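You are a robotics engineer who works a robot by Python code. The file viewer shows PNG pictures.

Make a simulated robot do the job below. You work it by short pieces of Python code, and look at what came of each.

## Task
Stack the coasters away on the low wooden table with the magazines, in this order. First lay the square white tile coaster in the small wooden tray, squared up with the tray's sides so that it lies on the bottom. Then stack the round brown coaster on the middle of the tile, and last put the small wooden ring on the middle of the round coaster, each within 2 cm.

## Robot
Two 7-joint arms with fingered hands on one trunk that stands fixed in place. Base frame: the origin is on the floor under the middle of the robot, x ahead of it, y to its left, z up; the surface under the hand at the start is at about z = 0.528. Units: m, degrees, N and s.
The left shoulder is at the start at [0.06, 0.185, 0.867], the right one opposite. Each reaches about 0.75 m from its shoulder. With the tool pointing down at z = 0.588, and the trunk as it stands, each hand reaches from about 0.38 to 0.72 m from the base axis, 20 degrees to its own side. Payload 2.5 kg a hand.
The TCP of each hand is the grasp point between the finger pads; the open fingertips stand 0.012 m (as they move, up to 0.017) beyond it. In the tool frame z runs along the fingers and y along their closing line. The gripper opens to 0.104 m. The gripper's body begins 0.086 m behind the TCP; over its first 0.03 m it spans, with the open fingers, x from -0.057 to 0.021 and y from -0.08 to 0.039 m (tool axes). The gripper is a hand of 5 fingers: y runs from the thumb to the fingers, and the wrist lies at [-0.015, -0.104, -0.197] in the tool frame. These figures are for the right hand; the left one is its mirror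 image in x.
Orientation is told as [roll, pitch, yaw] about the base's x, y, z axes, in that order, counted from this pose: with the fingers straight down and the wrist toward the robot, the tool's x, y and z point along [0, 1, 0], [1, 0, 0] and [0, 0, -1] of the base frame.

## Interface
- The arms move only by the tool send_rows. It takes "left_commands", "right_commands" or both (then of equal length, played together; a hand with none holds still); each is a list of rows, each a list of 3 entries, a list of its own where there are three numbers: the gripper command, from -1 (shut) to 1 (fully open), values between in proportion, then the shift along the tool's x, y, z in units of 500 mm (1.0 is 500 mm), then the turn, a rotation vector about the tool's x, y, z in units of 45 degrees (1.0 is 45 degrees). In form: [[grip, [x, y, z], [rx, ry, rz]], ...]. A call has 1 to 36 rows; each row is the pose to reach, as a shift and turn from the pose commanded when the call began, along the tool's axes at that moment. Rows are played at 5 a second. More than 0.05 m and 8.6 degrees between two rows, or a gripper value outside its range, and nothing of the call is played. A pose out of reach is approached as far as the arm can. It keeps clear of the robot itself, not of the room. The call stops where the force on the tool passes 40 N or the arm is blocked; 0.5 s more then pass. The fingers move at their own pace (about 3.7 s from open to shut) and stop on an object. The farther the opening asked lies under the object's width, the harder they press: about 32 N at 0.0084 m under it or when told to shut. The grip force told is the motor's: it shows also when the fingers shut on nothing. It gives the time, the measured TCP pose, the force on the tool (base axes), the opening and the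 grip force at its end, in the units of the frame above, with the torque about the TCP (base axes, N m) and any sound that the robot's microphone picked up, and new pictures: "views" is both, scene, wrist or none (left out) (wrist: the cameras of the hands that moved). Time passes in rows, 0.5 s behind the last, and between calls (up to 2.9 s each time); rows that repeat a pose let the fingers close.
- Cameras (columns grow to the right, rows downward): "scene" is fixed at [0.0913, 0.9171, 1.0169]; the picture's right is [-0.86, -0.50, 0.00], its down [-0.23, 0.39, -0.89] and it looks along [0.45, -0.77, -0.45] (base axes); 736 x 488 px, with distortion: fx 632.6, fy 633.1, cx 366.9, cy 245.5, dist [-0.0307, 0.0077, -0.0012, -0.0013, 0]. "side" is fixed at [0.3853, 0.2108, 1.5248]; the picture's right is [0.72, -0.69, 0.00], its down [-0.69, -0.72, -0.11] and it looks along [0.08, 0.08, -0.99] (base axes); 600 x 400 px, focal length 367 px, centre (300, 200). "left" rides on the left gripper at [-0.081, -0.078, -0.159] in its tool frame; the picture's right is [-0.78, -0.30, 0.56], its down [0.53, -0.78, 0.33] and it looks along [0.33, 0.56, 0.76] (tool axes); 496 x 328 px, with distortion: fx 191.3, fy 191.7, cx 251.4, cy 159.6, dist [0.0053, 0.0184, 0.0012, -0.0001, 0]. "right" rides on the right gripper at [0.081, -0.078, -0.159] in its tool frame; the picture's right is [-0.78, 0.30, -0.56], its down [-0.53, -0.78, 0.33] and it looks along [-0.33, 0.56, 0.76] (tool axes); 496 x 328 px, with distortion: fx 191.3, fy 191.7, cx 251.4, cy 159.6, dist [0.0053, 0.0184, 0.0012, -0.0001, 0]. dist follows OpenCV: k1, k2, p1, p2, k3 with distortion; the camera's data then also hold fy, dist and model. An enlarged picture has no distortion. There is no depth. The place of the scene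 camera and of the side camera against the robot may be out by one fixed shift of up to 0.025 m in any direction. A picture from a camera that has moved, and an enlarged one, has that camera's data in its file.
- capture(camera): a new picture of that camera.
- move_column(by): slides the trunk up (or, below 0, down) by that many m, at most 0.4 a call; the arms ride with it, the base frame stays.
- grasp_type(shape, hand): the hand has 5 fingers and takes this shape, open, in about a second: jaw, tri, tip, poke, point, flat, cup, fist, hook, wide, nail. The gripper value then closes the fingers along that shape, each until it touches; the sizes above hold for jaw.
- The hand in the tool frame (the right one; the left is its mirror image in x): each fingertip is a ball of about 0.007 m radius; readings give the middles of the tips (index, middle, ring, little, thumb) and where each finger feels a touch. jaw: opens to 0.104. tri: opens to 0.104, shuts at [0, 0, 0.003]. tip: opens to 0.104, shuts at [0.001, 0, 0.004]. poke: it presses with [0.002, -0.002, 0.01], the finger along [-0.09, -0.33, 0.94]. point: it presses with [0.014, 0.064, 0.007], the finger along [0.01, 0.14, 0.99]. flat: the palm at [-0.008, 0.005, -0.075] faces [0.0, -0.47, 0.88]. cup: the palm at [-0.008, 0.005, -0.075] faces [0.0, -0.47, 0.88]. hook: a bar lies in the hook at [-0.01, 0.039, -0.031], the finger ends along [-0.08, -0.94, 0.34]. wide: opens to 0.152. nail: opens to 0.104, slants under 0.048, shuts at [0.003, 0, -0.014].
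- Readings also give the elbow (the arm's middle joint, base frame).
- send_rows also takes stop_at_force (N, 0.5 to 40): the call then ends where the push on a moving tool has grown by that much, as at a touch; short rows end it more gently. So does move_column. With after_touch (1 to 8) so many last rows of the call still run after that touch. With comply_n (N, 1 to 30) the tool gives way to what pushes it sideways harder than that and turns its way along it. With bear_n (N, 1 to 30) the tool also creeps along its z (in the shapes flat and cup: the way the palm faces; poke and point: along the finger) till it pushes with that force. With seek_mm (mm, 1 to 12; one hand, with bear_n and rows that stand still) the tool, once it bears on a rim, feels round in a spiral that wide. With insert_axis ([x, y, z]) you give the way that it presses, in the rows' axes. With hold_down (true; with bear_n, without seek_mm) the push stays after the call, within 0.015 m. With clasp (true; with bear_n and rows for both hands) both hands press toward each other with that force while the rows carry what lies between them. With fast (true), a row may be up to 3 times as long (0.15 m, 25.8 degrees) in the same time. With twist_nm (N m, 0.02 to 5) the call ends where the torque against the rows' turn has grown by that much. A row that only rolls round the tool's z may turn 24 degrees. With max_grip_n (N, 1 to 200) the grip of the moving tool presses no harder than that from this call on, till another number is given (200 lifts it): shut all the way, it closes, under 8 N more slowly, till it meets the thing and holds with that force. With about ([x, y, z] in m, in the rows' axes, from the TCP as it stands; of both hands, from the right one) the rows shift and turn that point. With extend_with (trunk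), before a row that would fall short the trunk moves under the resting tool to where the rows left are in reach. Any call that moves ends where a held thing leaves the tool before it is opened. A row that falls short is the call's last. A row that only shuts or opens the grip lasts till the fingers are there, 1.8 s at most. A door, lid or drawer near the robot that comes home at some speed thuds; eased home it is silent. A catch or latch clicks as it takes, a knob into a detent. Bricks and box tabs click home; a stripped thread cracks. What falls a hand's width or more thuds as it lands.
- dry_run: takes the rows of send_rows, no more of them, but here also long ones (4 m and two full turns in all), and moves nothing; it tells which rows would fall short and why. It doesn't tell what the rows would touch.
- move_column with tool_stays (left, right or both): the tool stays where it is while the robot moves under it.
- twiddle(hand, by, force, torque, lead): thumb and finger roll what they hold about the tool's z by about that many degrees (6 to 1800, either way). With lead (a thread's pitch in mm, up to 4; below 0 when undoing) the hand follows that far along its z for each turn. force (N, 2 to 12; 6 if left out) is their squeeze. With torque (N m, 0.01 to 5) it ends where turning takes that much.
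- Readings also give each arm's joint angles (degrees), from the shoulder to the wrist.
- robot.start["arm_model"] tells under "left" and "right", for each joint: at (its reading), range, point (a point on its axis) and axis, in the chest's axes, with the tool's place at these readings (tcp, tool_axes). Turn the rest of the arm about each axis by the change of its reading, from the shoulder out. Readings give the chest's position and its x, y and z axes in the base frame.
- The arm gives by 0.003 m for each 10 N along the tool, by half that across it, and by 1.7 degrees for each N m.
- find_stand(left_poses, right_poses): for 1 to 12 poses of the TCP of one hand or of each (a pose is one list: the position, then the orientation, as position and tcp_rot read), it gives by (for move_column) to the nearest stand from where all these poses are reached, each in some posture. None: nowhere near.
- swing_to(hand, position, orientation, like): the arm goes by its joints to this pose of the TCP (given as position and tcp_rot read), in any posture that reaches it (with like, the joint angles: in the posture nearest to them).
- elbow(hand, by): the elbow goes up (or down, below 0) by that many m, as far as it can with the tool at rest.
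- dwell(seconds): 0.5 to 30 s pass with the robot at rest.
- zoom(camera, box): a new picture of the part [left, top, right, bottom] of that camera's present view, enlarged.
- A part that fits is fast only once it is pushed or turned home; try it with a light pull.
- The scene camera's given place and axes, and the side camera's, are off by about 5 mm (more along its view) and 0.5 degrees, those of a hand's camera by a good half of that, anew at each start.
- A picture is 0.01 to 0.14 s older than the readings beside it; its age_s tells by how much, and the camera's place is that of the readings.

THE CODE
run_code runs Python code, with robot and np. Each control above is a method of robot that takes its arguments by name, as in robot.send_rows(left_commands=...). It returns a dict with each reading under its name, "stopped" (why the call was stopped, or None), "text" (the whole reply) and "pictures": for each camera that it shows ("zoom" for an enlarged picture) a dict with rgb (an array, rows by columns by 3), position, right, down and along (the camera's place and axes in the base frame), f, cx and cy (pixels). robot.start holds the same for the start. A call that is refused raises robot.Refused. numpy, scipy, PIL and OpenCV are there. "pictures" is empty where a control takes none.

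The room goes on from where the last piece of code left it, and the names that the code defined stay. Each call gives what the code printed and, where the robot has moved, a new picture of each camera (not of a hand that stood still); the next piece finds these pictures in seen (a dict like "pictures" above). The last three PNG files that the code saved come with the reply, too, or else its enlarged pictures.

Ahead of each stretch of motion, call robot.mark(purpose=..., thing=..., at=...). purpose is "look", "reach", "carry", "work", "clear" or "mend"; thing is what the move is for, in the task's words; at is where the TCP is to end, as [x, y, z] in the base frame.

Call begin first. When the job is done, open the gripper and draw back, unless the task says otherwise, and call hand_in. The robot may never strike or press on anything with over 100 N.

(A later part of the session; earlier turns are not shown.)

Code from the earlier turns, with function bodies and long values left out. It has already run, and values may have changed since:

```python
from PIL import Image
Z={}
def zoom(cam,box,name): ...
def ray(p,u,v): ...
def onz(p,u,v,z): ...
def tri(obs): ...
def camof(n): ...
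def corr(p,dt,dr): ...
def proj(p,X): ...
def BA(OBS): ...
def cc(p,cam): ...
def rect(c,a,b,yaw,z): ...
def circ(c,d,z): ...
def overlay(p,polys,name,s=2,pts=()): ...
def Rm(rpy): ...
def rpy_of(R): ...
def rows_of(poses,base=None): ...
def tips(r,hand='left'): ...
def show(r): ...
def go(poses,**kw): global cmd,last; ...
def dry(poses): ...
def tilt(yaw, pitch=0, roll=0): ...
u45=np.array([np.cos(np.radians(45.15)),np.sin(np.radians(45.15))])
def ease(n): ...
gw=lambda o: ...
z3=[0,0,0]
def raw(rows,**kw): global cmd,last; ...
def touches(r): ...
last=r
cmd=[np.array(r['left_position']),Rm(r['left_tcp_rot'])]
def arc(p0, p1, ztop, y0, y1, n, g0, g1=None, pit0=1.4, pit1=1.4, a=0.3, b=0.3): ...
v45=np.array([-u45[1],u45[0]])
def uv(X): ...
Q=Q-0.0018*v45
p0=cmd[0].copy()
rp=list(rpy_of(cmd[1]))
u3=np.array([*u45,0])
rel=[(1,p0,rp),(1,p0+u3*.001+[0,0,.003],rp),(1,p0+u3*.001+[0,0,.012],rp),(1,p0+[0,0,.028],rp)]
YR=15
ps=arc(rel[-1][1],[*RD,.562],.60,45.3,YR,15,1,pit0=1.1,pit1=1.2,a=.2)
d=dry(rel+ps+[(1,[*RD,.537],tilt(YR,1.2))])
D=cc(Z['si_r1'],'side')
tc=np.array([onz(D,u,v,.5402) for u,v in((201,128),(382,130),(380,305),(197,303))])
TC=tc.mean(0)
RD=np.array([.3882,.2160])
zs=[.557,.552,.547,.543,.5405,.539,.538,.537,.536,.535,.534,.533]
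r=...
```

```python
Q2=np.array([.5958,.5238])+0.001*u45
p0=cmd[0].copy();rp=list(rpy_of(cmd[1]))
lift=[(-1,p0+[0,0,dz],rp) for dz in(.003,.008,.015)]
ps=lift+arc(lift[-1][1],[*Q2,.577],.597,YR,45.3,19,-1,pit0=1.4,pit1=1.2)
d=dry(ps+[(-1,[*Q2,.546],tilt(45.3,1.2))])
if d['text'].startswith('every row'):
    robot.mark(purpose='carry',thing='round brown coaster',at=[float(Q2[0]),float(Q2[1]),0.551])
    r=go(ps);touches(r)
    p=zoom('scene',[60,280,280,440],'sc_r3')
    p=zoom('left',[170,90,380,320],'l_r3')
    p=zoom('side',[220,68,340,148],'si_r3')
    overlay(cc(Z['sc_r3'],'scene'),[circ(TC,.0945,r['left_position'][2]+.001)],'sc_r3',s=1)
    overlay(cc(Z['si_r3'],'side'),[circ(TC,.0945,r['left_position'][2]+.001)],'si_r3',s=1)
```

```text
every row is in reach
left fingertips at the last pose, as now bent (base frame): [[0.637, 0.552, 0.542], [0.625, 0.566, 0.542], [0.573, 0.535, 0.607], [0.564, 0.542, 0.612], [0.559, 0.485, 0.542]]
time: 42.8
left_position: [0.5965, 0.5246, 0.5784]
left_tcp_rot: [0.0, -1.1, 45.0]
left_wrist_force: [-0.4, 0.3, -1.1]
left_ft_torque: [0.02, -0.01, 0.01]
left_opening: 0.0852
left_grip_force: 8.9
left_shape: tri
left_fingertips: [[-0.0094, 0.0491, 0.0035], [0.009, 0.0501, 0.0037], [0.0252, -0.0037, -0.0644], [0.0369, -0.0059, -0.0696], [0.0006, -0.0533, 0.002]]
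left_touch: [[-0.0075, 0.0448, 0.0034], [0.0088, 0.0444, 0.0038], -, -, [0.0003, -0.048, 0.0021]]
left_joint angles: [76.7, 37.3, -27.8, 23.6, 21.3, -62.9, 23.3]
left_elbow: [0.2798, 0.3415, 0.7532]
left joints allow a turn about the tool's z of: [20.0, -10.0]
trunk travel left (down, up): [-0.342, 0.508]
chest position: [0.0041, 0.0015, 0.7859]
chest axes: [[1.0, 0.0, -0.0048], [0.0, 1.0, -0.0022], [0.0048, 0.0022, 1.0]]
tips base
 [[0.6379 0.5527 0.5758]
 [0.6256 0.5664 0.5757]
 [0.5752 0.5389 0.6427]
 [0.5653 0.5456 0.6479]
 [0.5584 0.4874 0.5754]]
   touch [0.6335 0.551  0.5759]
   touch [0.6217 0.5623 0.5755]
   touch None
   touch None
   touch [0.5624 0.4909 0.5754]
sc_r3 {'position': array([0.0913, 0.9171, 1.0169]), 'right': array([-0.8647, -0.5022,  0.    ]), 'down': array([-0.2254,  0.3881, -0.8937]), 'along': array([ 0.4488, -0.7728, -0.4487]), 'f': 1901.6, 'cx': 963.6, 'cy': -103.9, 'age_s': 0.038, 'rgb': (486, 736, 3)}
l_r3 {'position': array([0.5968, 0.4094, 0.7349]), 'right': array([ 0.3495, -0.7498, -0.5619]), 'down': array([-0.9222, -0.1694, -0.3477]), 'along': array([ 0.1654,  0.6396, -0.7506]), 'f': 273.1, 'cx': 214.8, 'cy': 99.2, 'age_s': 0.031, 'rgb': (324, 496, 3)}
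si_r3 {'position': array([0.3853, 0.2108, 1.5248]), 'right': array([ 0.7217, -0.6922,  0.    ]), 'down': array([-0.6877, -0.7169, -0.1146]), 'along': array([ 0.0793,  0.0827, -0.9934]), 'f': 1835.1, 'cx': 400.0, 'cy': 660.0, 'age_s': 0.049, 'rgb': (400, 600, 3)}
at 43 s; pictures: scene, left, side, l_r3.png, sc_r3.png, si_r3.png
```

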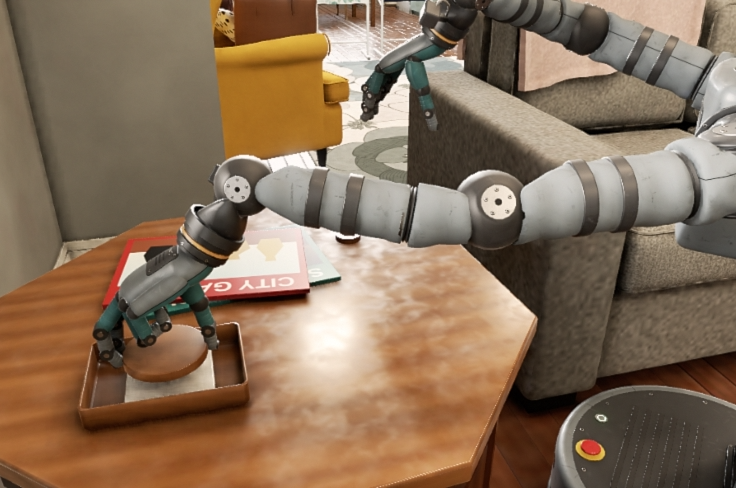

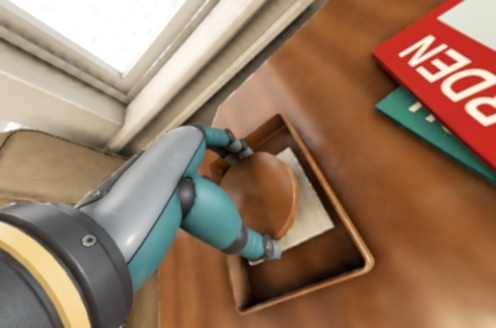

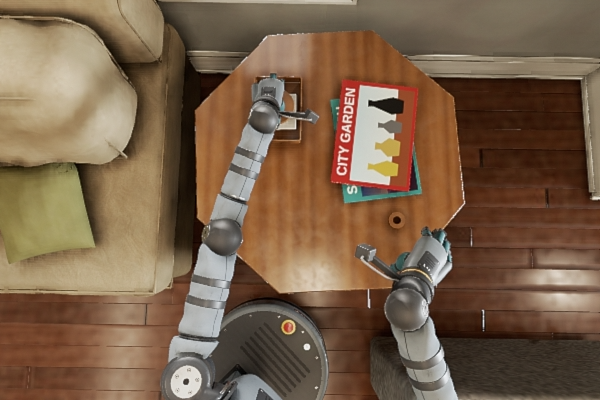

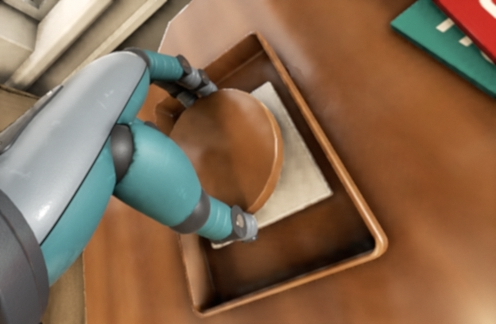

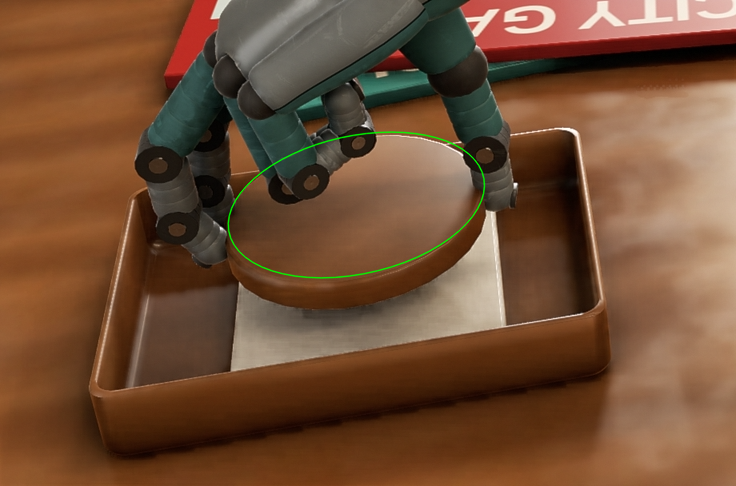

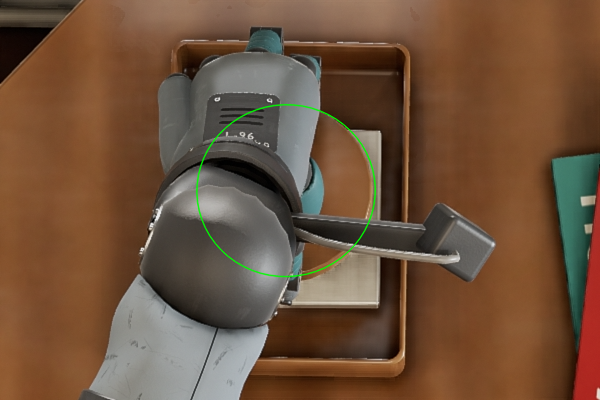

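```python
Q2=Q2-0.001*v45
zs=[.572,.567,.562,.558,.555,.553,.5515,.550,.5485,.547,.5455,.544]
r=go([(-1,[*Q2,z],tilt(45.3,1.3)) for z in zs],stop_at_force=2.5);touches(r)
p=zoom('scene',[60,280,280,440],'sc_r4')
p=zoom('left',[170,90,380,320],'l_r4')
print(r['right_position'],r['right_tcp_rot'],r['right_joint angles'],r['right_elbow'])
```

```text
time: 45.3
left_position: [0.5993, 0.525, 0.5503]
left_tcp_rot: [0.0, -1.3, 45.2]
left_wrist_force: [-0.1, -0.3, 0.6]
left_ft_torque: [0.04, -0.02, 0.03]
left_opening: 0.0852
left_grip_force: 9.0
left_shape: tri
left_fingertips: [[-0.0094, 0.0491, 0.0035], [0.009, 0.0501, 0.0037], [0.0252, -0.0037, -0.0644], [0.0369, -0.0059, -0.0696], [0.0006, -0.0533, 0.002]]
left_touch: [[-0.0064, 0.0436, 0.0039], [0.0096, 0.0454, 0.0037], -, -, [0.0, -0.0483, 0.0024]]
left_joint angles: [76.2, 35.4, -27.7, 17.8, 20.9, -57.2, 23.2]
left_elbow: [0.2836, 0.3315, 0.7508]
left joints allow a turn about the tool's z of: [10.0, 0.0]
trunk travel left (down, up): [-0.342, 0.508]
chest position: [0.0039, 0.0013, 0.7859]
chest axes: [[1.0, 0.0, -0.0045], [0.0, 1.0, -0.002], [0.0045, 0.002, 1.0]]
stopped in row 10 (left hand): the force on the tool changed by as much as was asked; the commanded pose now lies on the row's line, as far along as the tool got
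tips base
 [[0.6406 0.5533 0.5479]
 [0.6283 0.5669 0.5477]
 [0.5778 0.5391 0.6146]
 [0.5678 0.5457 0.6197]
 [0.5614 0.4876 0.5471]]
   touch [0.6346 0.5515 0.5474]
   touch [0.6245 0.564  0.5476]
   touch None
   touch None
   touch [0.5653 0.4908 0.5468]
sc_r4 {'position': array([0.0913, 0.9171, 1.0169]), 'right': array([-0.8647, -0.5022,  0.    ]), 'down': array([-0.2254,  0.3881, -0.8937]), 'along': array([ 0.4488, -0.7728, -0.4487]), 'f': 1901.6, 'cx': 963.6, 'cy': -103.9, 'age_s': 0.041, 'rgb': (486, 736, 3)}
l_r4 {'position': array([0.5987, 0.4086, 0.7078]), 'right': array([ 0.3507, -0.7483, -0.5629]), 'down': array([-0.9215, -0.1689, -0.3495]), 'along': array([ 0.1665,  0.6414, -0.7489]), 'f': 273.1, 'cx': 214.8, 'cy': 99.2, 'age_s': 0.033, 'rgb': (324, 496, 3)}
[0.5374, 0.0538, 0.7402] [-0.1, 0.1, 0.0] [106.4, 3.4, -80.2, 67.7, -112.3, 89.7, -117.5] [0.3185, -0.1784, 0.8653]
at 45 s; pictures: scene, left, side, sc_r4.png, l_r4.png
```

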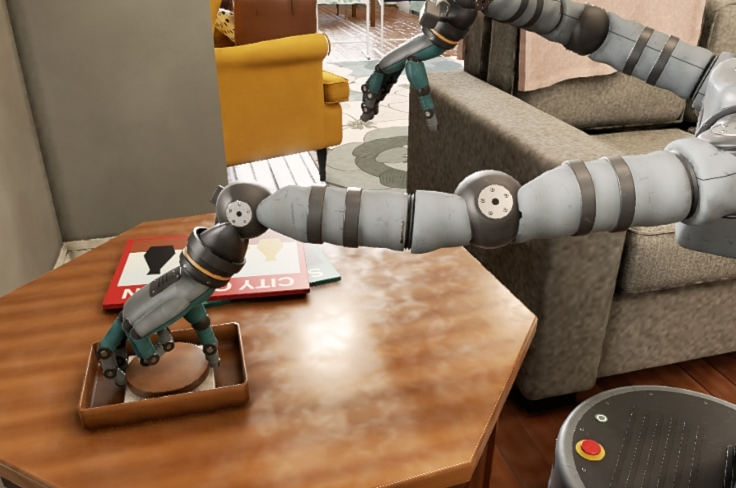

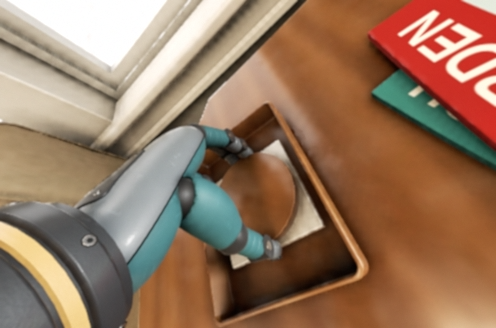

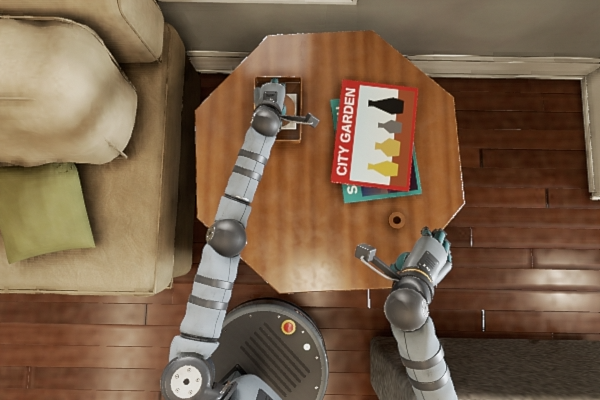

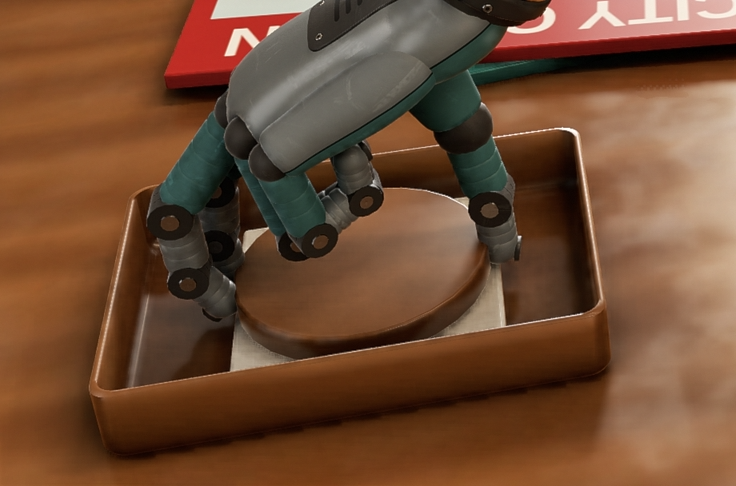

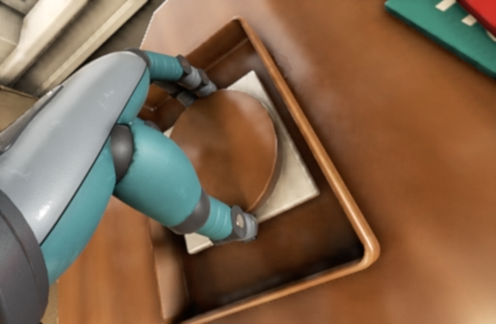

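```python
gt=lambda o:2*o/0.104-1
p0=cmd[0].copy();rp=list(rpy_of(cmd[1]))
rel=[(1,p0,rp),(1,p0-u3*.0005+[0,0,.004],rp),(1,p0-u3*.001+[0,0,.014],rp),(1,p0-u3*.003+[0,0,.028],rp)]
RG=np.array([.6177,.0875]);YG=3
n=16
ps=arc(rel[-1][1],[*RG,.562],.605,45.3,YG,n,1,gt(.060),pit0=1.3,pit1=1.3,a=.2,b=.25)
rb=[np.array(last['right_position']),Rm(last['right_tcp_rot'])]
r1=np.array([.56,-.17,.76]);rps=[]
for i in range(n):
    t=min((i+1)/11,1);s=t*t*(3-2*t)
    rps.append((1,rb[0]+(r1-rb[0])*s,[0,0,-20*s]))
d=dry(rel+ps+[(gt(.06),[*RG,.537],tilt(YG,1.3))])
d2=robot.dry_run(left_commands=rows_of(ps+[(gt(.06),[*RG,.537],tilt(YG,1.3))]),right_commands=rows_of(rps+rps[-1:],rb));print(d2['text'])
print(np.max(np.linalg.norm(np.diff(np.array([p[1] for p in rel+ps]),axis=0),axis=1)))
if d2['text'].startswith('every row'):
    robot.mark(purpose='clear',thing='round brown coaster',at=[float(x) for x in rel[-1][1]])
    r=go(rel)
    if not r['stopped']:
        robot.mark(purpose='reach',thing='small wooden ring',at=[float(RG[0]),float(RG[1]),0.539])
        r=go(ps,right_commands=rows_of(rps,rb))
        print(r['right_position'],r['right_elbow'])
        p=zoom('left',[205,140,325,260],'l_g1')
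        overlay(p,[circ(RG,.044,.5385),circ(RG,.044,.5275)],'o1',s=2,pts=tips(last))
        p=zoom('scene',[290,180,410,260],'sc_g1')
        overlay(cc(p,'scene'),[circ(RG,.044,.5385)],'o2',s=1,pts=tips(last))
        p=zoom('side',[220,68,340,148],'si_g1')
        for n in('o1','o2','si_g1'):Image.open(n+'.png').save(n+'.png')
```

```text
left hand would fall short: row 20 (row 20: the arm would meet the other arm; short by 0.005 m and 0.0 degrees; another posture of the arm reaches the last pose; with extend_with the robot looks for a place from which the rows are in reach)
left fingertips at the last pose, as now bent (base frame): [[0.666, 0.079, 0.534], [0.666, 0.097, 0.534], [0.61, 0.11, 0.602], [0.607, 0.122, 0.607], [0.563, 0.083, 0.533]]
every row is in reach
left fingertips at the last pose, as now bent (base frame): [[0.666, 0.079, 0.534], [0.666, 0.097, 0.534], [0.61, 0.11, 0.602], [0.607, 0.122, 0.607], [0.563, 0.083, 0.533]]
right fingertips at the last pose, as now bent (base frame): [[0.617, -0.186, 0.758], [0.612, -0.203, 0.757], [0.607, -0.219, 0.761], [0.6, -0.232, 0.78], [0.505, -0.152, 0.759]]
0.04064870203441458
time: 48.8
left_position: [0.5952, 0.5203, 0.5782]
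left_tcp_rot: [0.0, -1.2, 45.1]
left_wrist_force: [0.1, -0.7, 0.3]
left_ft_torque: [-0.01, 0.03, -0.02]
left_opening: 0.0964
left_grip_force: 0.0
left_shape: tri
left_fingertips: [[-0.0095, 0.0573, 0.0029], [0.0087, 0.0594, 0.0038], [0.0247, -0.0072, -0.0547], [0.0364, -0.0081, -0.062], [0.0006, -0.0604, 0.0007]]
left_joint angles: [74.5, 38.0, -27.0, 27.9, 21.1, -65.0, 24.7]
left_elbow: [0.2761, 0.3464, 0.7463]
left joints allow a turn about the tool's z of: [20.0, -10.0]
trunk travel left (down, up): [-0.342, 0.508]
chest position: [0.004, 0.0014, 0.7859]
chest axes: [[1.0, 0.0, -0.0048], [0.0, 1.0, -0.0022], [0.0048, 0.0022, 1.0]]
tips base
 [[0.6424 0.5542 0.5765]
 [0.631  0.5686 0.5756]
 [0.5718 0.5318 0.6327]
 [0.5628 0.5393 0.64  ]
 [0.5522 0.478  0.5762]]
time: 53.1
left_position: [0.6164, 0.0857, 0.5621]
left_tcp_rot: [0.3, -1.1, 3.0]
left_wrist_force: [0.1, 0.7, -0.1]
left_ft_torque: [0.0, 0.0, 0.01]
left_opening: 0.061
left_grip_force: 0.1
left_shape: tri
left_fingertips: [[-0.0095, 0.0364, 0.0039], [0.0092, 0.037, 0.004], [0.0247, -0.0072, -0.0547], [0.0364, -0.0081, -0.062], [0.0006, -0.0382, 0.0036]]
left_joint angles: [60.5, 10.6, -39.9, 69.9, 20.3, -82.8, 34.8]
left_elbow: [0.3026, 0.2192, 0.6695]
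left joints allow a turn about the tool's z of: [70.0, -60.0]
trunk travel left (down, up): [-0.342, 0.508]
chest position: [0.004, 0.0004, 0.7876]
chest axes: [[1.0, 0.0, -0.0048], [0.0, 1.0, 0.0004], [0.0048, -0.0004, 1.0]]
tips base
 [[0.6533 0.0781 0.5588]
 [0.6529 0.0968 0.5589]
 [0.6069 0.1096 0.6168]
 [0.6052 0.1212 0.6241]
 [0.5783 0.0843 0.5578]]
[0.5606, -0.1712, 0.7614] [0.2814, -0.3157, 0.8675]
l_g1 {'position': array([ 0.5391, -0.0009,  0.7195]), 'right': array([-0.2438, -0.787 , -0.5667]), 'down': array([-0.7961,  0.4962, -0.3465]), 'along': array([ 0.5539,  0.3667, -0.7475]), 'f': 520.1, 'cx': 210.9, 'cy': 53.1, 'age_s': 0.044, 'rgb': (324, 496, 3)}
sc_g1 {'position': array([0.0913, 0.9171, 1.0169]), 'right': array([-0.8647, -0.5022,  0.    ]), 'down': array([-0.2254,  0.3881, -0.8937]), 'along': array([ 0.4488, -0.7728, -0.4487]), 'f': 3846.4, 'cx': 470.8, 'cy': 398.0, 'age_s': 0.018, 'rgb': (486, 736, 3)}
si_g1 {'position': array([0.3853, 0.2108, 1.5248]), 'right': array([ 0.7217, -0.6922,  0.    ]), 'down': array([-0.6877, -0.7169, -0.1146]), 'along': array([ 0.0793,  0.0827, -0.9934]), 'f': 1835.1, 'cx': 400.0, 'cy': 660.0, 'age_s': 0.029, 'rgb': (400, 600, 3)}
at 53 s; pictures: scene, right, left, side, o1.png, o2.png, si_g1.png
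```

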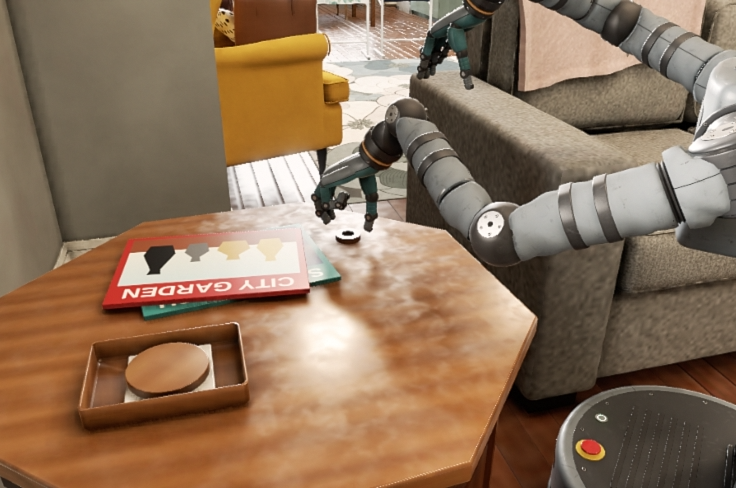

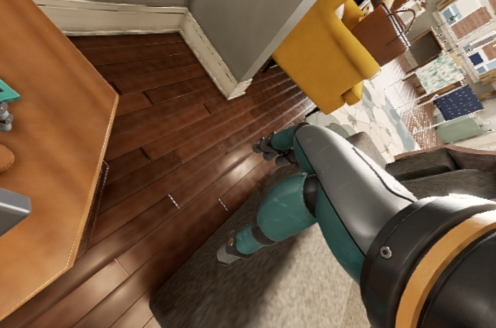

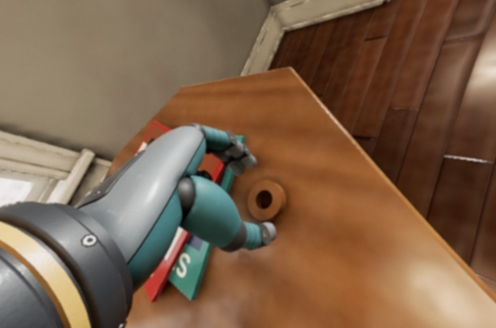

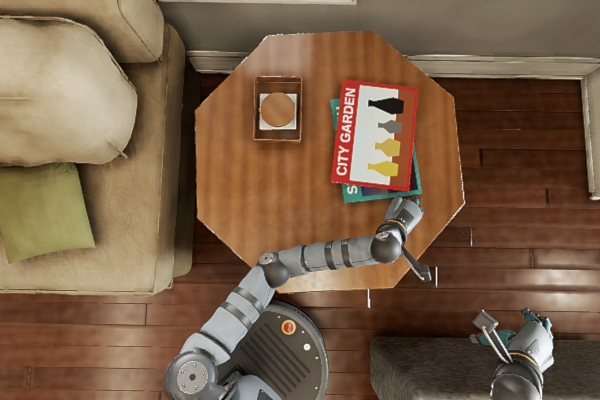

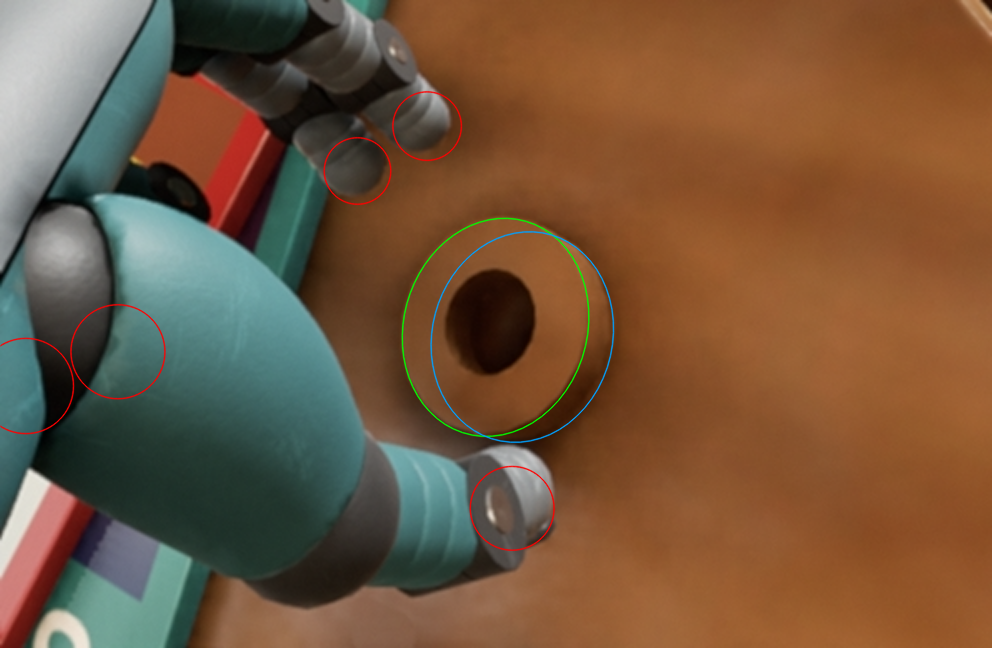

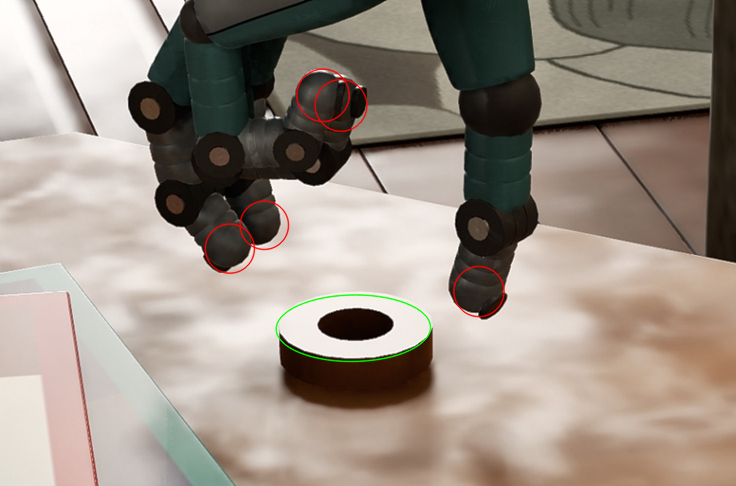

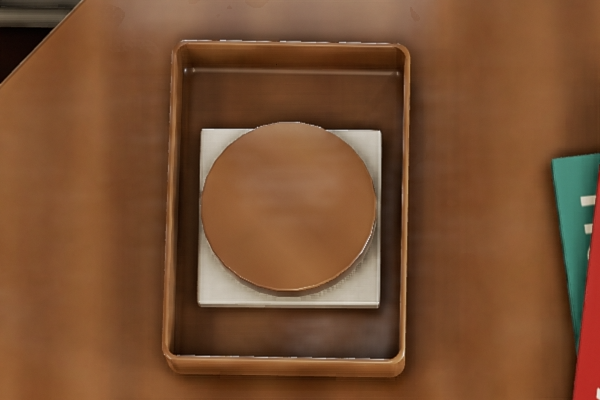

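```python
D=cc(Z['si_g1'],'side');RC=onz(D,289,205.5,.551);print('round centre',RC,uv(RC),'tile',uv(TC))
RG=np.array([.6185,.0875])
zs=[.557,.552,.547,.544,.542,.5405,.5395,.5385,.5375,.5365,.5355]
r=go([(gt(.056),[*RG,z],tilt(YG,0.8)) for z in zs],stop_at_force=2.5);touches(r)
if r['left_position'][2]<.542:
    r=raw([[-1,[0,0,-.0005/.5],z3]]*3,max_grip_n=8);touches(r)
p=zoom('scene',[290,180,410,260],'sc_g2')
p=zoom('left',[205,140,325,260],'l_g2')
```

```text
round centre [0.5977 0.5249 0.551 ] [-0.001  -0.0002  0.551 ] tile [-0.0029 -0.0002  0.5402]
time: 55.2
left_position: [0.6173, 0.0864, 0.5405]
left_tcp_rot: [0.0, -0.6, 3.0]
left_wrist_force: [1.1, -0.1, 1.6]
left_ft_torque: [-0.02, 0.05, 0.01]
left_opening: 0.0555
left_grip_force: 0.1
left_shape: tri
left_fingertips: [[-0.0096, 0.035, 0.004], [0.0086, 0.0353, 0.0045], [0.0247, -0.0072, -0.0547], [0.0362, -0.0079, -0.0625], [-0.0002, -0.0361, 0.0029]]
left_touch: [-, -, -, -, [-0.0041, -0.0402, 0.0123]]
left_joint angles: [58.7, 10.3, -40.2, 68.0, 19.8, -79.9, 34.8]
left_elbow: [0.2991, 0.219, 0.6612]
left joints allow a turn about the tool's z of: [60.0, -50.0]
trunk travel left (down, up): [-0.343, 0.507]
chest position: [0.0038, 0.0003, 0.7876]
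chest axes: [[1.0, 0.0, -0.0046], [0.0, 1.0, 0.0005], [0.0046, -0.0005, 1.0]]
stopped in row 8 (left hand): the force on the tool changed by as much as was asked; the commanded pose now lies on the row's line, as far along as the tool got
tips base
 [[0.6528 0.0786 0.5369]
 [0.6521 0.0968 0.5364]
 [0.6082 0.1107 0.5951]
 [0.6069 0.1221 0.6029]
 [0.5813 0.0843 0.5372]]
   touch None
   touch None
   touch None
   touch None
   touch [0.5775 0.0802 0.5278]
time: 57.0
left_position: [0.6177, 0.0869, 0.5408]
left_tcp_rot: [0.0, -0.7, 3.0]
left_wrist_force: [-0.5, 0.3, -0.1]
left_mean force: [-0.05, 0.1, -0.03]
left_ft_torque: [0.01, -0.03, 0.02]
left_opening: 0.0375
left_grip_force: 8.4
left_shape: tri
left_fingertips: [[-0.0091, 0.0243, 0.0036], [0.0089, 0.0252, 0.0042], [0.0251, -0.007, -0.0621], [0.0363, -0.0081, -0.0678], [0.0005, -0.0278, 0.003]]
left_touch: [[-0.0076, 0.0188, 0.0032], [0.0071, 0.0206, 0.0039], -, -, [-0.0008, -0.0219, 0.003]]
left_joint angles: [58.7, 10.3, -40.2, 68.0, 19.7, -79.8, 34.8]
left_elbow: [0.2982, 0.2192, 0.6582]
left joints allow a turn about the tool's z of: [60.0, -50.0]
trunk travel left (down, up): [-0.343, 0.507]
chest position: [0.004, 0.0003, 0.7876]
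chest axes: [[1.0, 0.0, -0.0048], [0.0, 1.0, 0.0005], [0.0048, -0.0005, 1.0]]
tips base
 [[0.6425 0.0791 0.5375]
 [0.6424 0.0971 0.5369]
 [0.6086 0.1116 0.6028]
 [0.6069 0.1227 0.6085]
 [0.59   0.0859 0.5375]]
   touch [0.6369 0.0803 0.5378]
   touch [0.6379 0.0951 0.5372]
   touch None
   touch None
   touch [0.5959 0.085  0.5375]
sc_g2 {'position': array([0.0913, 0.9171, 1.0169]), 'right': array([-0.8647, -0.5022,  0.    ]), 'down': array([-0.2254,  0.3881, -0.8937]), 'along': array([ 0.4488, -0.7728, -0.4487]), 'f': 3846.4, 'cx': 470.8, 'cy': 398.0, 'age_s': 0.03, 'rgb': (486, 736, 3)}
l_g2 {'position': array([0.5414, 0.0008, 0.6983]), 'right': array([-0.2479, -0.7896, -0.5613]), 'down': array([-0.8003,  0.4934, -0.3407]), 'along': array([ 0.546 ,  0.3647, -0.7542]), 'f': 520.1, 'cx': 210.9, 'cy': 53.1, 'age_s': 0.022, 'rgb': (324, 496, 3)}
at 57 s; pictures: scene, left, side, sc_g2.png, l_g2.png
```

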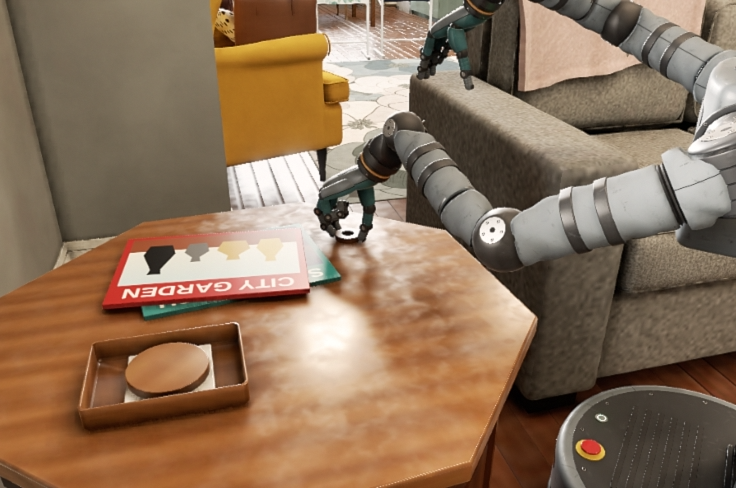

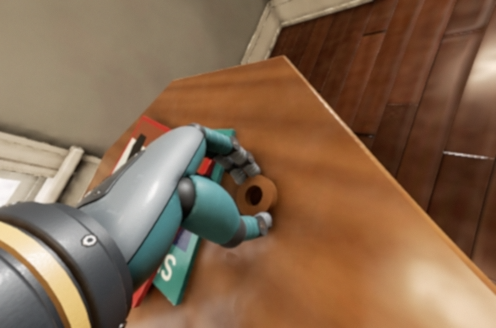

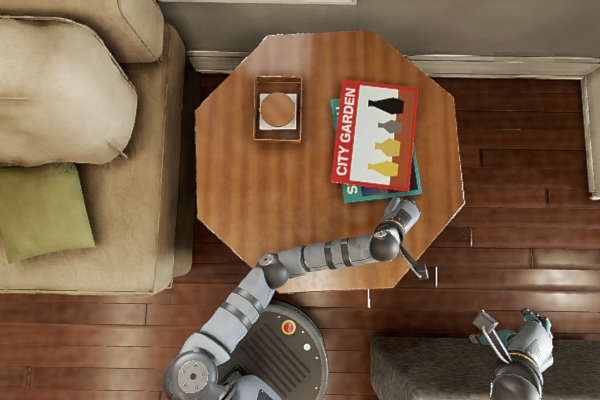

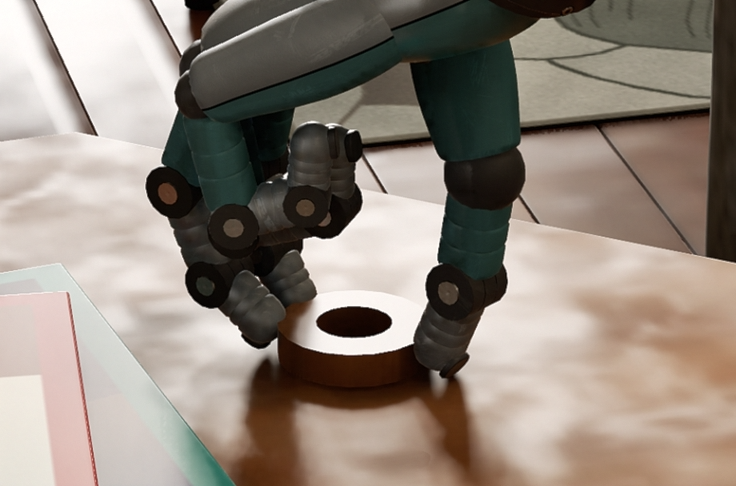

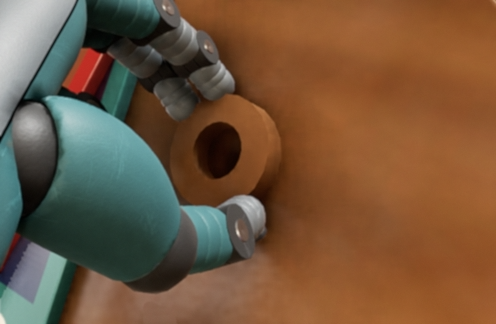

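```python
Q3=np.array([.5972,.5245])
p0=cmd[0].copy();rp=list(rpy_of(cmd[1]))
lift=[(-1,p0+[0,0,dz],rp) for dz in(.003,.008,.015,.024)]
ps=lift+arc(lift[-1][1],[*Q3,.582],.600,YG,44,19,-1,pit0=.7,pit1=1.3)
d=dry(ps+[(-1,[*Q3,.558],tilt(44,1.3))])
if d['text'].startswith('every row'):
    robot.mark(purpose='carry',thing='small wooden ring',at=[float(Q3[0]),float(Q3[1]),0.564])
    r=go(ps);touches(r)
    p=zoom('left',[170,90,380,320],'l_g3')
    p=zoom('scene',[60,280,280,440],'sc_g3')
    overlay(cc(Z['sc_g3'],'scene'),[circ(RC,.044,r['left_position'][2]-.002),circ(RC,.0945,.551)],'sc_g3',s=1)
```

```text
every row is in reach
left fingertips at the last pose, as now bent (base frame): [[0.619, 0.533, 0.555], [0.607, 0.547, 0.555], [0.572, 0.535, 0.62], [0.564, 0.542, 0.626], [0.576, 0.504, 0.555]]
time: 62.7
left_position: [0.5949, 0.5223, 0.5821]
left_tcp_rot: [-0.2, -1.4, 44.0]
left_wrist_force: [-0.6, -1.2, 0.2]
left_ft_torque: [-0.02, 0.01, 0.0]
left_opening: 0.0363
left_grip_force: 8.2
left_shape: tri
left_fingertips: [[-0.0091, 0.0243, 0.0036], [0.0089, 0.0252, 0.0042], [0.0255, -0.0036, -0.0665], [0.0367, -0.0063, -0.0712], [0.0005, -0.0278, 0.003]]
left_touch: [[-0.0074, 0.0193, 0.0039], [0.0073, 0.0195, 0.0032], -, -, [-0.0014, -0.022, 0.0028]]
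left_joint angles: [74.1, 38.1, -23.5, 28.4, 19.7, -65.1, 22.2]
left_elbow: [0.2739, 0.3451, 0.7451]
left joints allow a turn about the tool's z of: [20.0, -10.0]
trunk travel left (down, up): [-0.343, 0.507]
chest position: [0.0036, 0.0014, 0.788]
chest axes: [[1.0, 0.0, -0.0047], [0.0, 1.0, -0.0011], [0.0047, 0.0011, 1.0]]
tips base
 [[0.6188 0.5327 0.5791]
 [0.6069 0.5463 0.5785]
 [0.5733 0.5372 0.6484]
 [0.5635 0.5433 0.653 ]
 [0.5746 0.5034 0.5784]]
   touch [0.614  0.5304 0.5787]
   touch [0.6039 0.5411 0.5794]
   touch None
   touch None
   touch [0.5801 0.5061 0.5788]
l_g3 {'position': array([0.5907, 0.4059, 0.7385]), 'right': array([ 0.3381, -0.7554, -0.5613]), 'down': array([-0.9232, -0.1504, -0.3537]), 'along': array([ 0.1827,  0.6378, -0.7482]), 'f': 273.1, 'cx': 214.8, 'cy': 99.2, 'age_s': 0.034, 'rgb': (324, 496, 3)}
sc_g3 {'position': array([0.0913, 0.9171, 1.0169]), 'right': array([-0.8647, -0.5022,  0.    ]), 'down': array([-0.2254,  0.3881, -0.8937]), 'along': array([ 0.4488, -0.7728, -0.4487]), 'f': 1901.6, 'cx': 963.6, 'cy': -103.9, 'age_s': 0.041, 'rgb': (486, 736, 3)}
at 63 s; pictures: scene, left, side, l_g3.png, sc_g3.png
```

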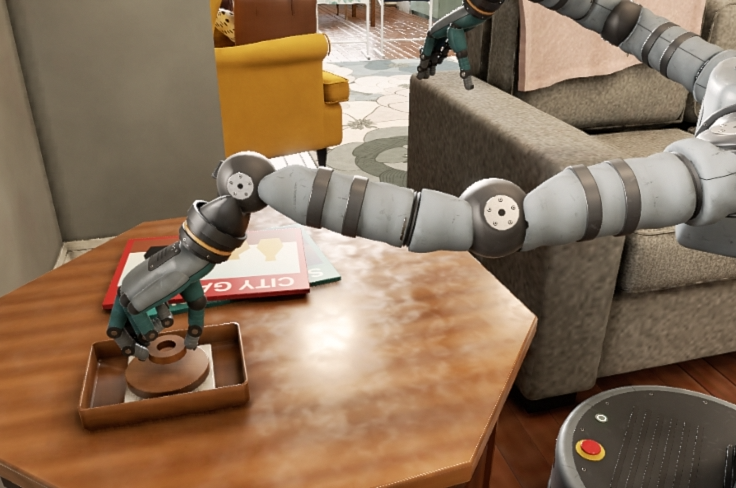

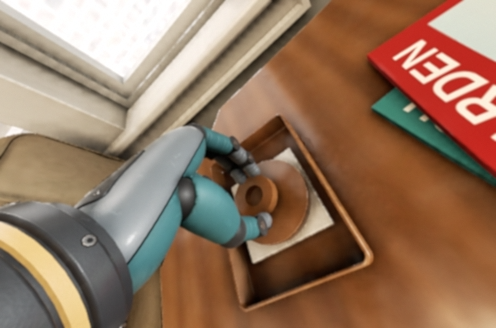

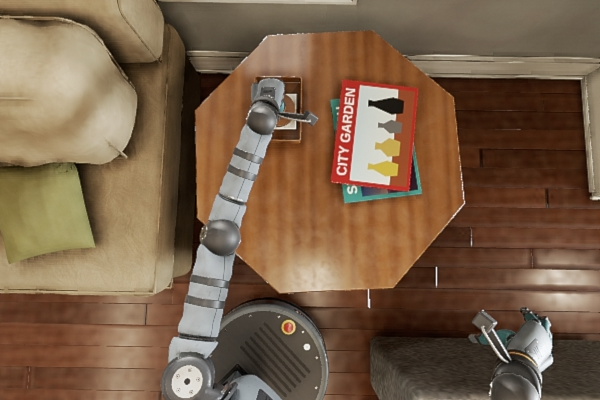

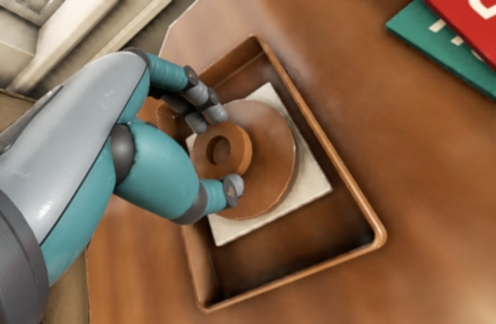

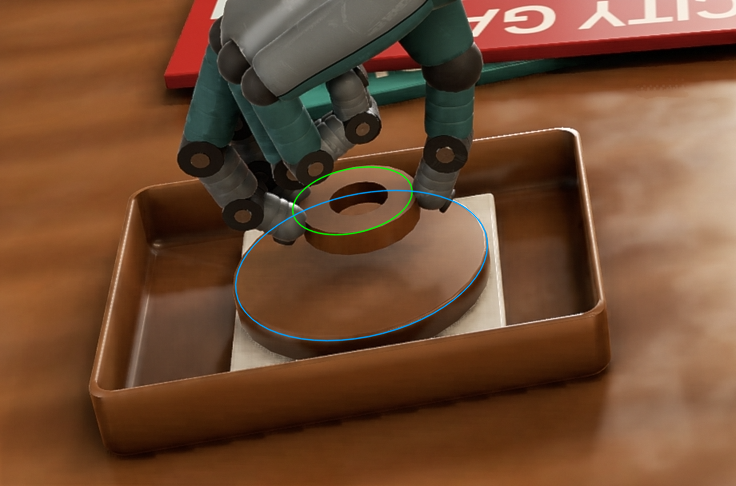

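```python
zs=[.577,.573,.569,.567,.5655,.5645,.5635,.5625,.5615,.5605,.5595,.5585]
r=go([(-1,[*Q3,z],tilt(44,1.0)) for z in zs],stop_at_force=2.5);touches(r)
p=zoom('scene',[60,280,280,440],'sc_g4')
p=zoom('left',[190,120,350,290],'l_g4')
```

```text
time: 65.2
left_position: [0.5965, 0.5223, 0.5643]
left_tcp_rot: [-0.2, -1.1, 44.1]
left_wrist_force: [0.8, -1.0, 0.9]
left_ft_torque: [-0.01, 0.04, 0.01]
left_opening: 0.0362
left_grip_force: 8.1
left_shape: tri
left_fingertips: [[-0.0091, 0.0243, 0.0036], [0.0089, 0.0252, 0.0042], [0.0255, -0.0036, -0.0665], [0.0367, -0.0063, -0.0712], [0.0014, -0.0289, 0.003]]
left_touch: [[-0.0082, 0.0187, 0.0043], [0.0072, 0.0197, 0.0047], -, -, [0.0002, -0.0224, 0.0042]]
left_joint angles: [74.3, 36.9, -23.5, 23.8, 19.5, -61.4, 21.6]
left_elbow: [0.2793, 0.3417, 0.7448]
left joints allow a turn about the tool's z of: [20.0, -10.0]
trunk travel left (down, up): [-0.343, 0.507]
chest position: [0.0035, 0.0013, 0.7879]
chest axes: [[1.0, 0.0, -0.0046], [0.0, 1.0, -0.001], [0.0046, 0.001, 1.0]]
stopped in row 10 (left hand): the force on the tool changed by as much as was asked; the commanded pose now lies on the row's line, as far along as the tool got
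tips base
 [[0.6203 0.5327 0.5612]
 [0.6085 0.5463 0.5606]
 [0.5751 0.5374 0.6306]
 [0.5653 0.5435 0.6352]
 [0.5748 0.5032 0.5607]]
   touch [0.6157 0.5295 0.5604]
   touch [0.6057 0.5412 0.56  ]
   touch None
   touch None
   touch [0.5803 0.5069 0.5597]
sc_g4 {'position': array([0.0913, 0.9171, 1.0169]), 'right': array([-0.8647, -0.5022,  0.    ]), 'down': array([-0.2254,  0.3881, -0.8937]), 'along': array([ 0.4488, -0.7728, -0.4487]), 'f': 1901.6, 'cx': 963.6, 'cy': -103.9, 'age_s': 0.014, 'rgb': (486, 736, 3)}
l_g4 {'position': array([0.5936, 0.4088, 0.7217]), 'right': array([ 0.3345, -0.7574, -0.5607]), 'down': array([-0.9254, -0.1515, -0.3474]), 'along': array([ 0.1782,  0.6351, -0.7517]), 'f': 368.0, 'cx': 212.4, 'cy': 76.0, 'age_s': 0.04, 'rgb': (324, 496, 3)}
at 65 s; pictures: scene, left, side, sc_g4.png, l_g4.png
```

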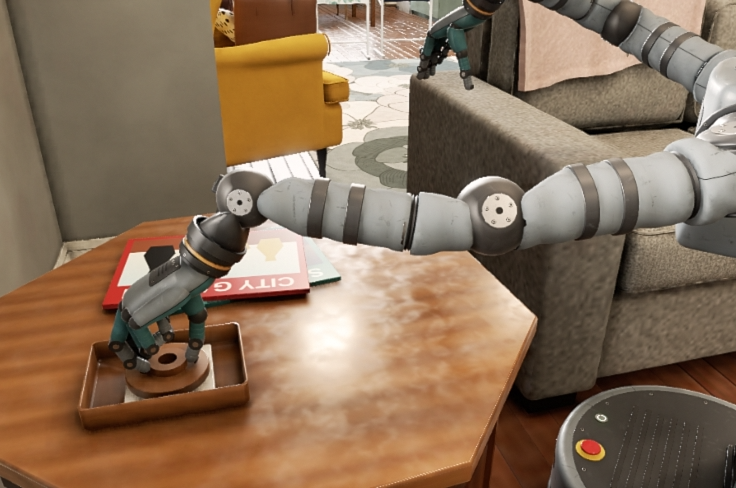

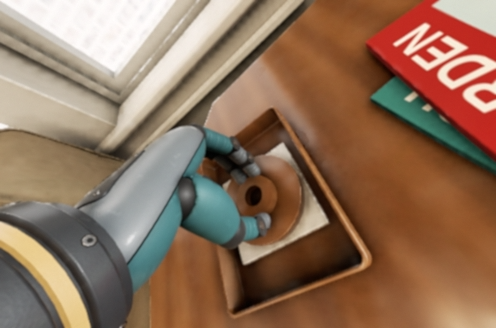

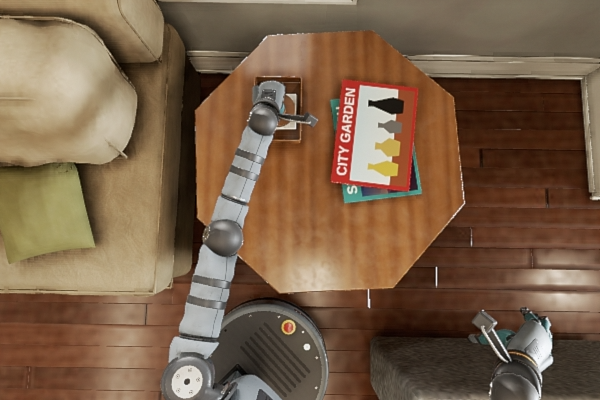

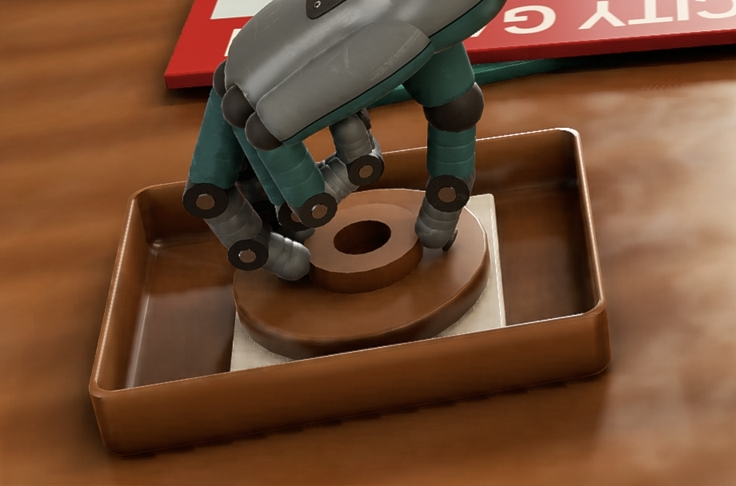

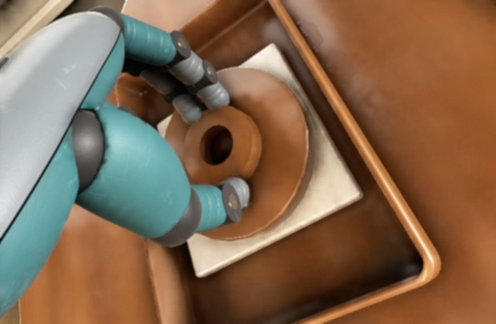

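```python
p0=cmd[0].copy();rp=list(rpy_of(cmd[1]))
g=gt(.058)
rel=[(g,p0+[0,0,.0007],rp),(g,p0+[0,0,.0007],rp),(g,p0+[0,0,.005],rp),(gt(.064),p0+[0,0,.015],rp),(gt(.072),p0-u3*.002+[0,0,.030],rp)]
E=np.array([.47,.38,.66]);pa=rel[-1][1];ps=[]
for t in np.arange(1,10)/9:
    s=t*t*(3-2*t);ps.append((min(1,gt(.072)+1.2*t),[*(pa[:2]+(E[:2]-pa[:2])*s),pa[2]+(E[2]-pa[2])*(1-(1-t)**2)],tilt(44-19*s,1)))
d=dry(rel+ps)
if d['text'].startswith('every row'):
    robot.mark(purpose='clear',thing='small wooden ring',at=[float(x) for x in E])
    r=go(rel+ps)
    p=zoom('scene',[60,300,270,440],'sc_end')
    p=zoom('side',[220,68,340,148],'si_end')
```

```text
every row is in reach
left fingertips at the last pose, as now bent (base frame): [[0.495, 0.383, 0.657], [0.488, 0.399, 0.657], [0.454, 0.401, 0.726], [0.447, 0.411, 0.731], [0.444, 0.37, 0.657]]
time: 70.2
left_position: [0.4698, 0.38, 0.661]
left_tcp_rot: [0.2, -1.0, 25.2]
left_wrist_force: [-0.5, -0.2, 0.2]
left_ft_torque: [0.02, 0.04, -0.01]
left_opening: 0.0991
left_grip_force: 0.0
left_shape: tri
left_fingertips: [[-0.009, 0.058, 0.0027], [0.0078, 0.0591, 0.0041], [0.0243, -0.007, -0.0543], [0.0364, -0.008, -0.0626], [-0.0008, -0.0607, 0.0006]]
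left_joint angles: [43.1, 54.9, -7.3, 105.5, 41.5, -104.6, 34.0]
left_elbow: [0.1806, 0.4029, 0.6846]
left joints allow a turn about the tool's z of: [110.0, -120.0]
trunk travel left (down, up): [-0.343, 0.507]
chest position: [0.0024, 0.0005, 0.788]
chest axes: [[1.0, 0.0, -0.0039], [0.0, 1.0, -0.001], [0.0039, 0.001, 1.0]]
tips base
 [[0.5261 0.3966 0.6593]
 [0.52   0.4123 0.658 ]
 [0.4523 0.3984 0.7153]
 [0.4462 0.4089 0.7236]
 [0.4152 0.3534 0.6593]]
sc_end {'position': array([0.0913, 0.9171, 1.0169]), 'right': array([-0.8647, -0.5022,  0.    ]), 'down': array([-0.2254,  0.3881, -0.8937]), 'along': array([ 0.4488, -0.7728, -0.4487]), 'f': 2169.4, 'cx': 1064.6, 'cy': -187.0, 'age_s': 0.029, 'rgb': (486, 736, 3)}
si_end {'position': array([0.3853, 0.2108, 1.5248]), 'right': array([ 0.7217, -0.6922,  0.    ]), 'down': array([-0.6877, -0.7169, -0.1146]), 'along': array([ 0.0793,  0.0827, -0.9934]), 'f': 1835.1, 'cx': 400.0, 'cy': 660.0, 'age_s': 0.04, 'rgb': (400, 600, 3)}
at 70 s; pictures: scene, left, side, sc_end.png, si_end.png
```

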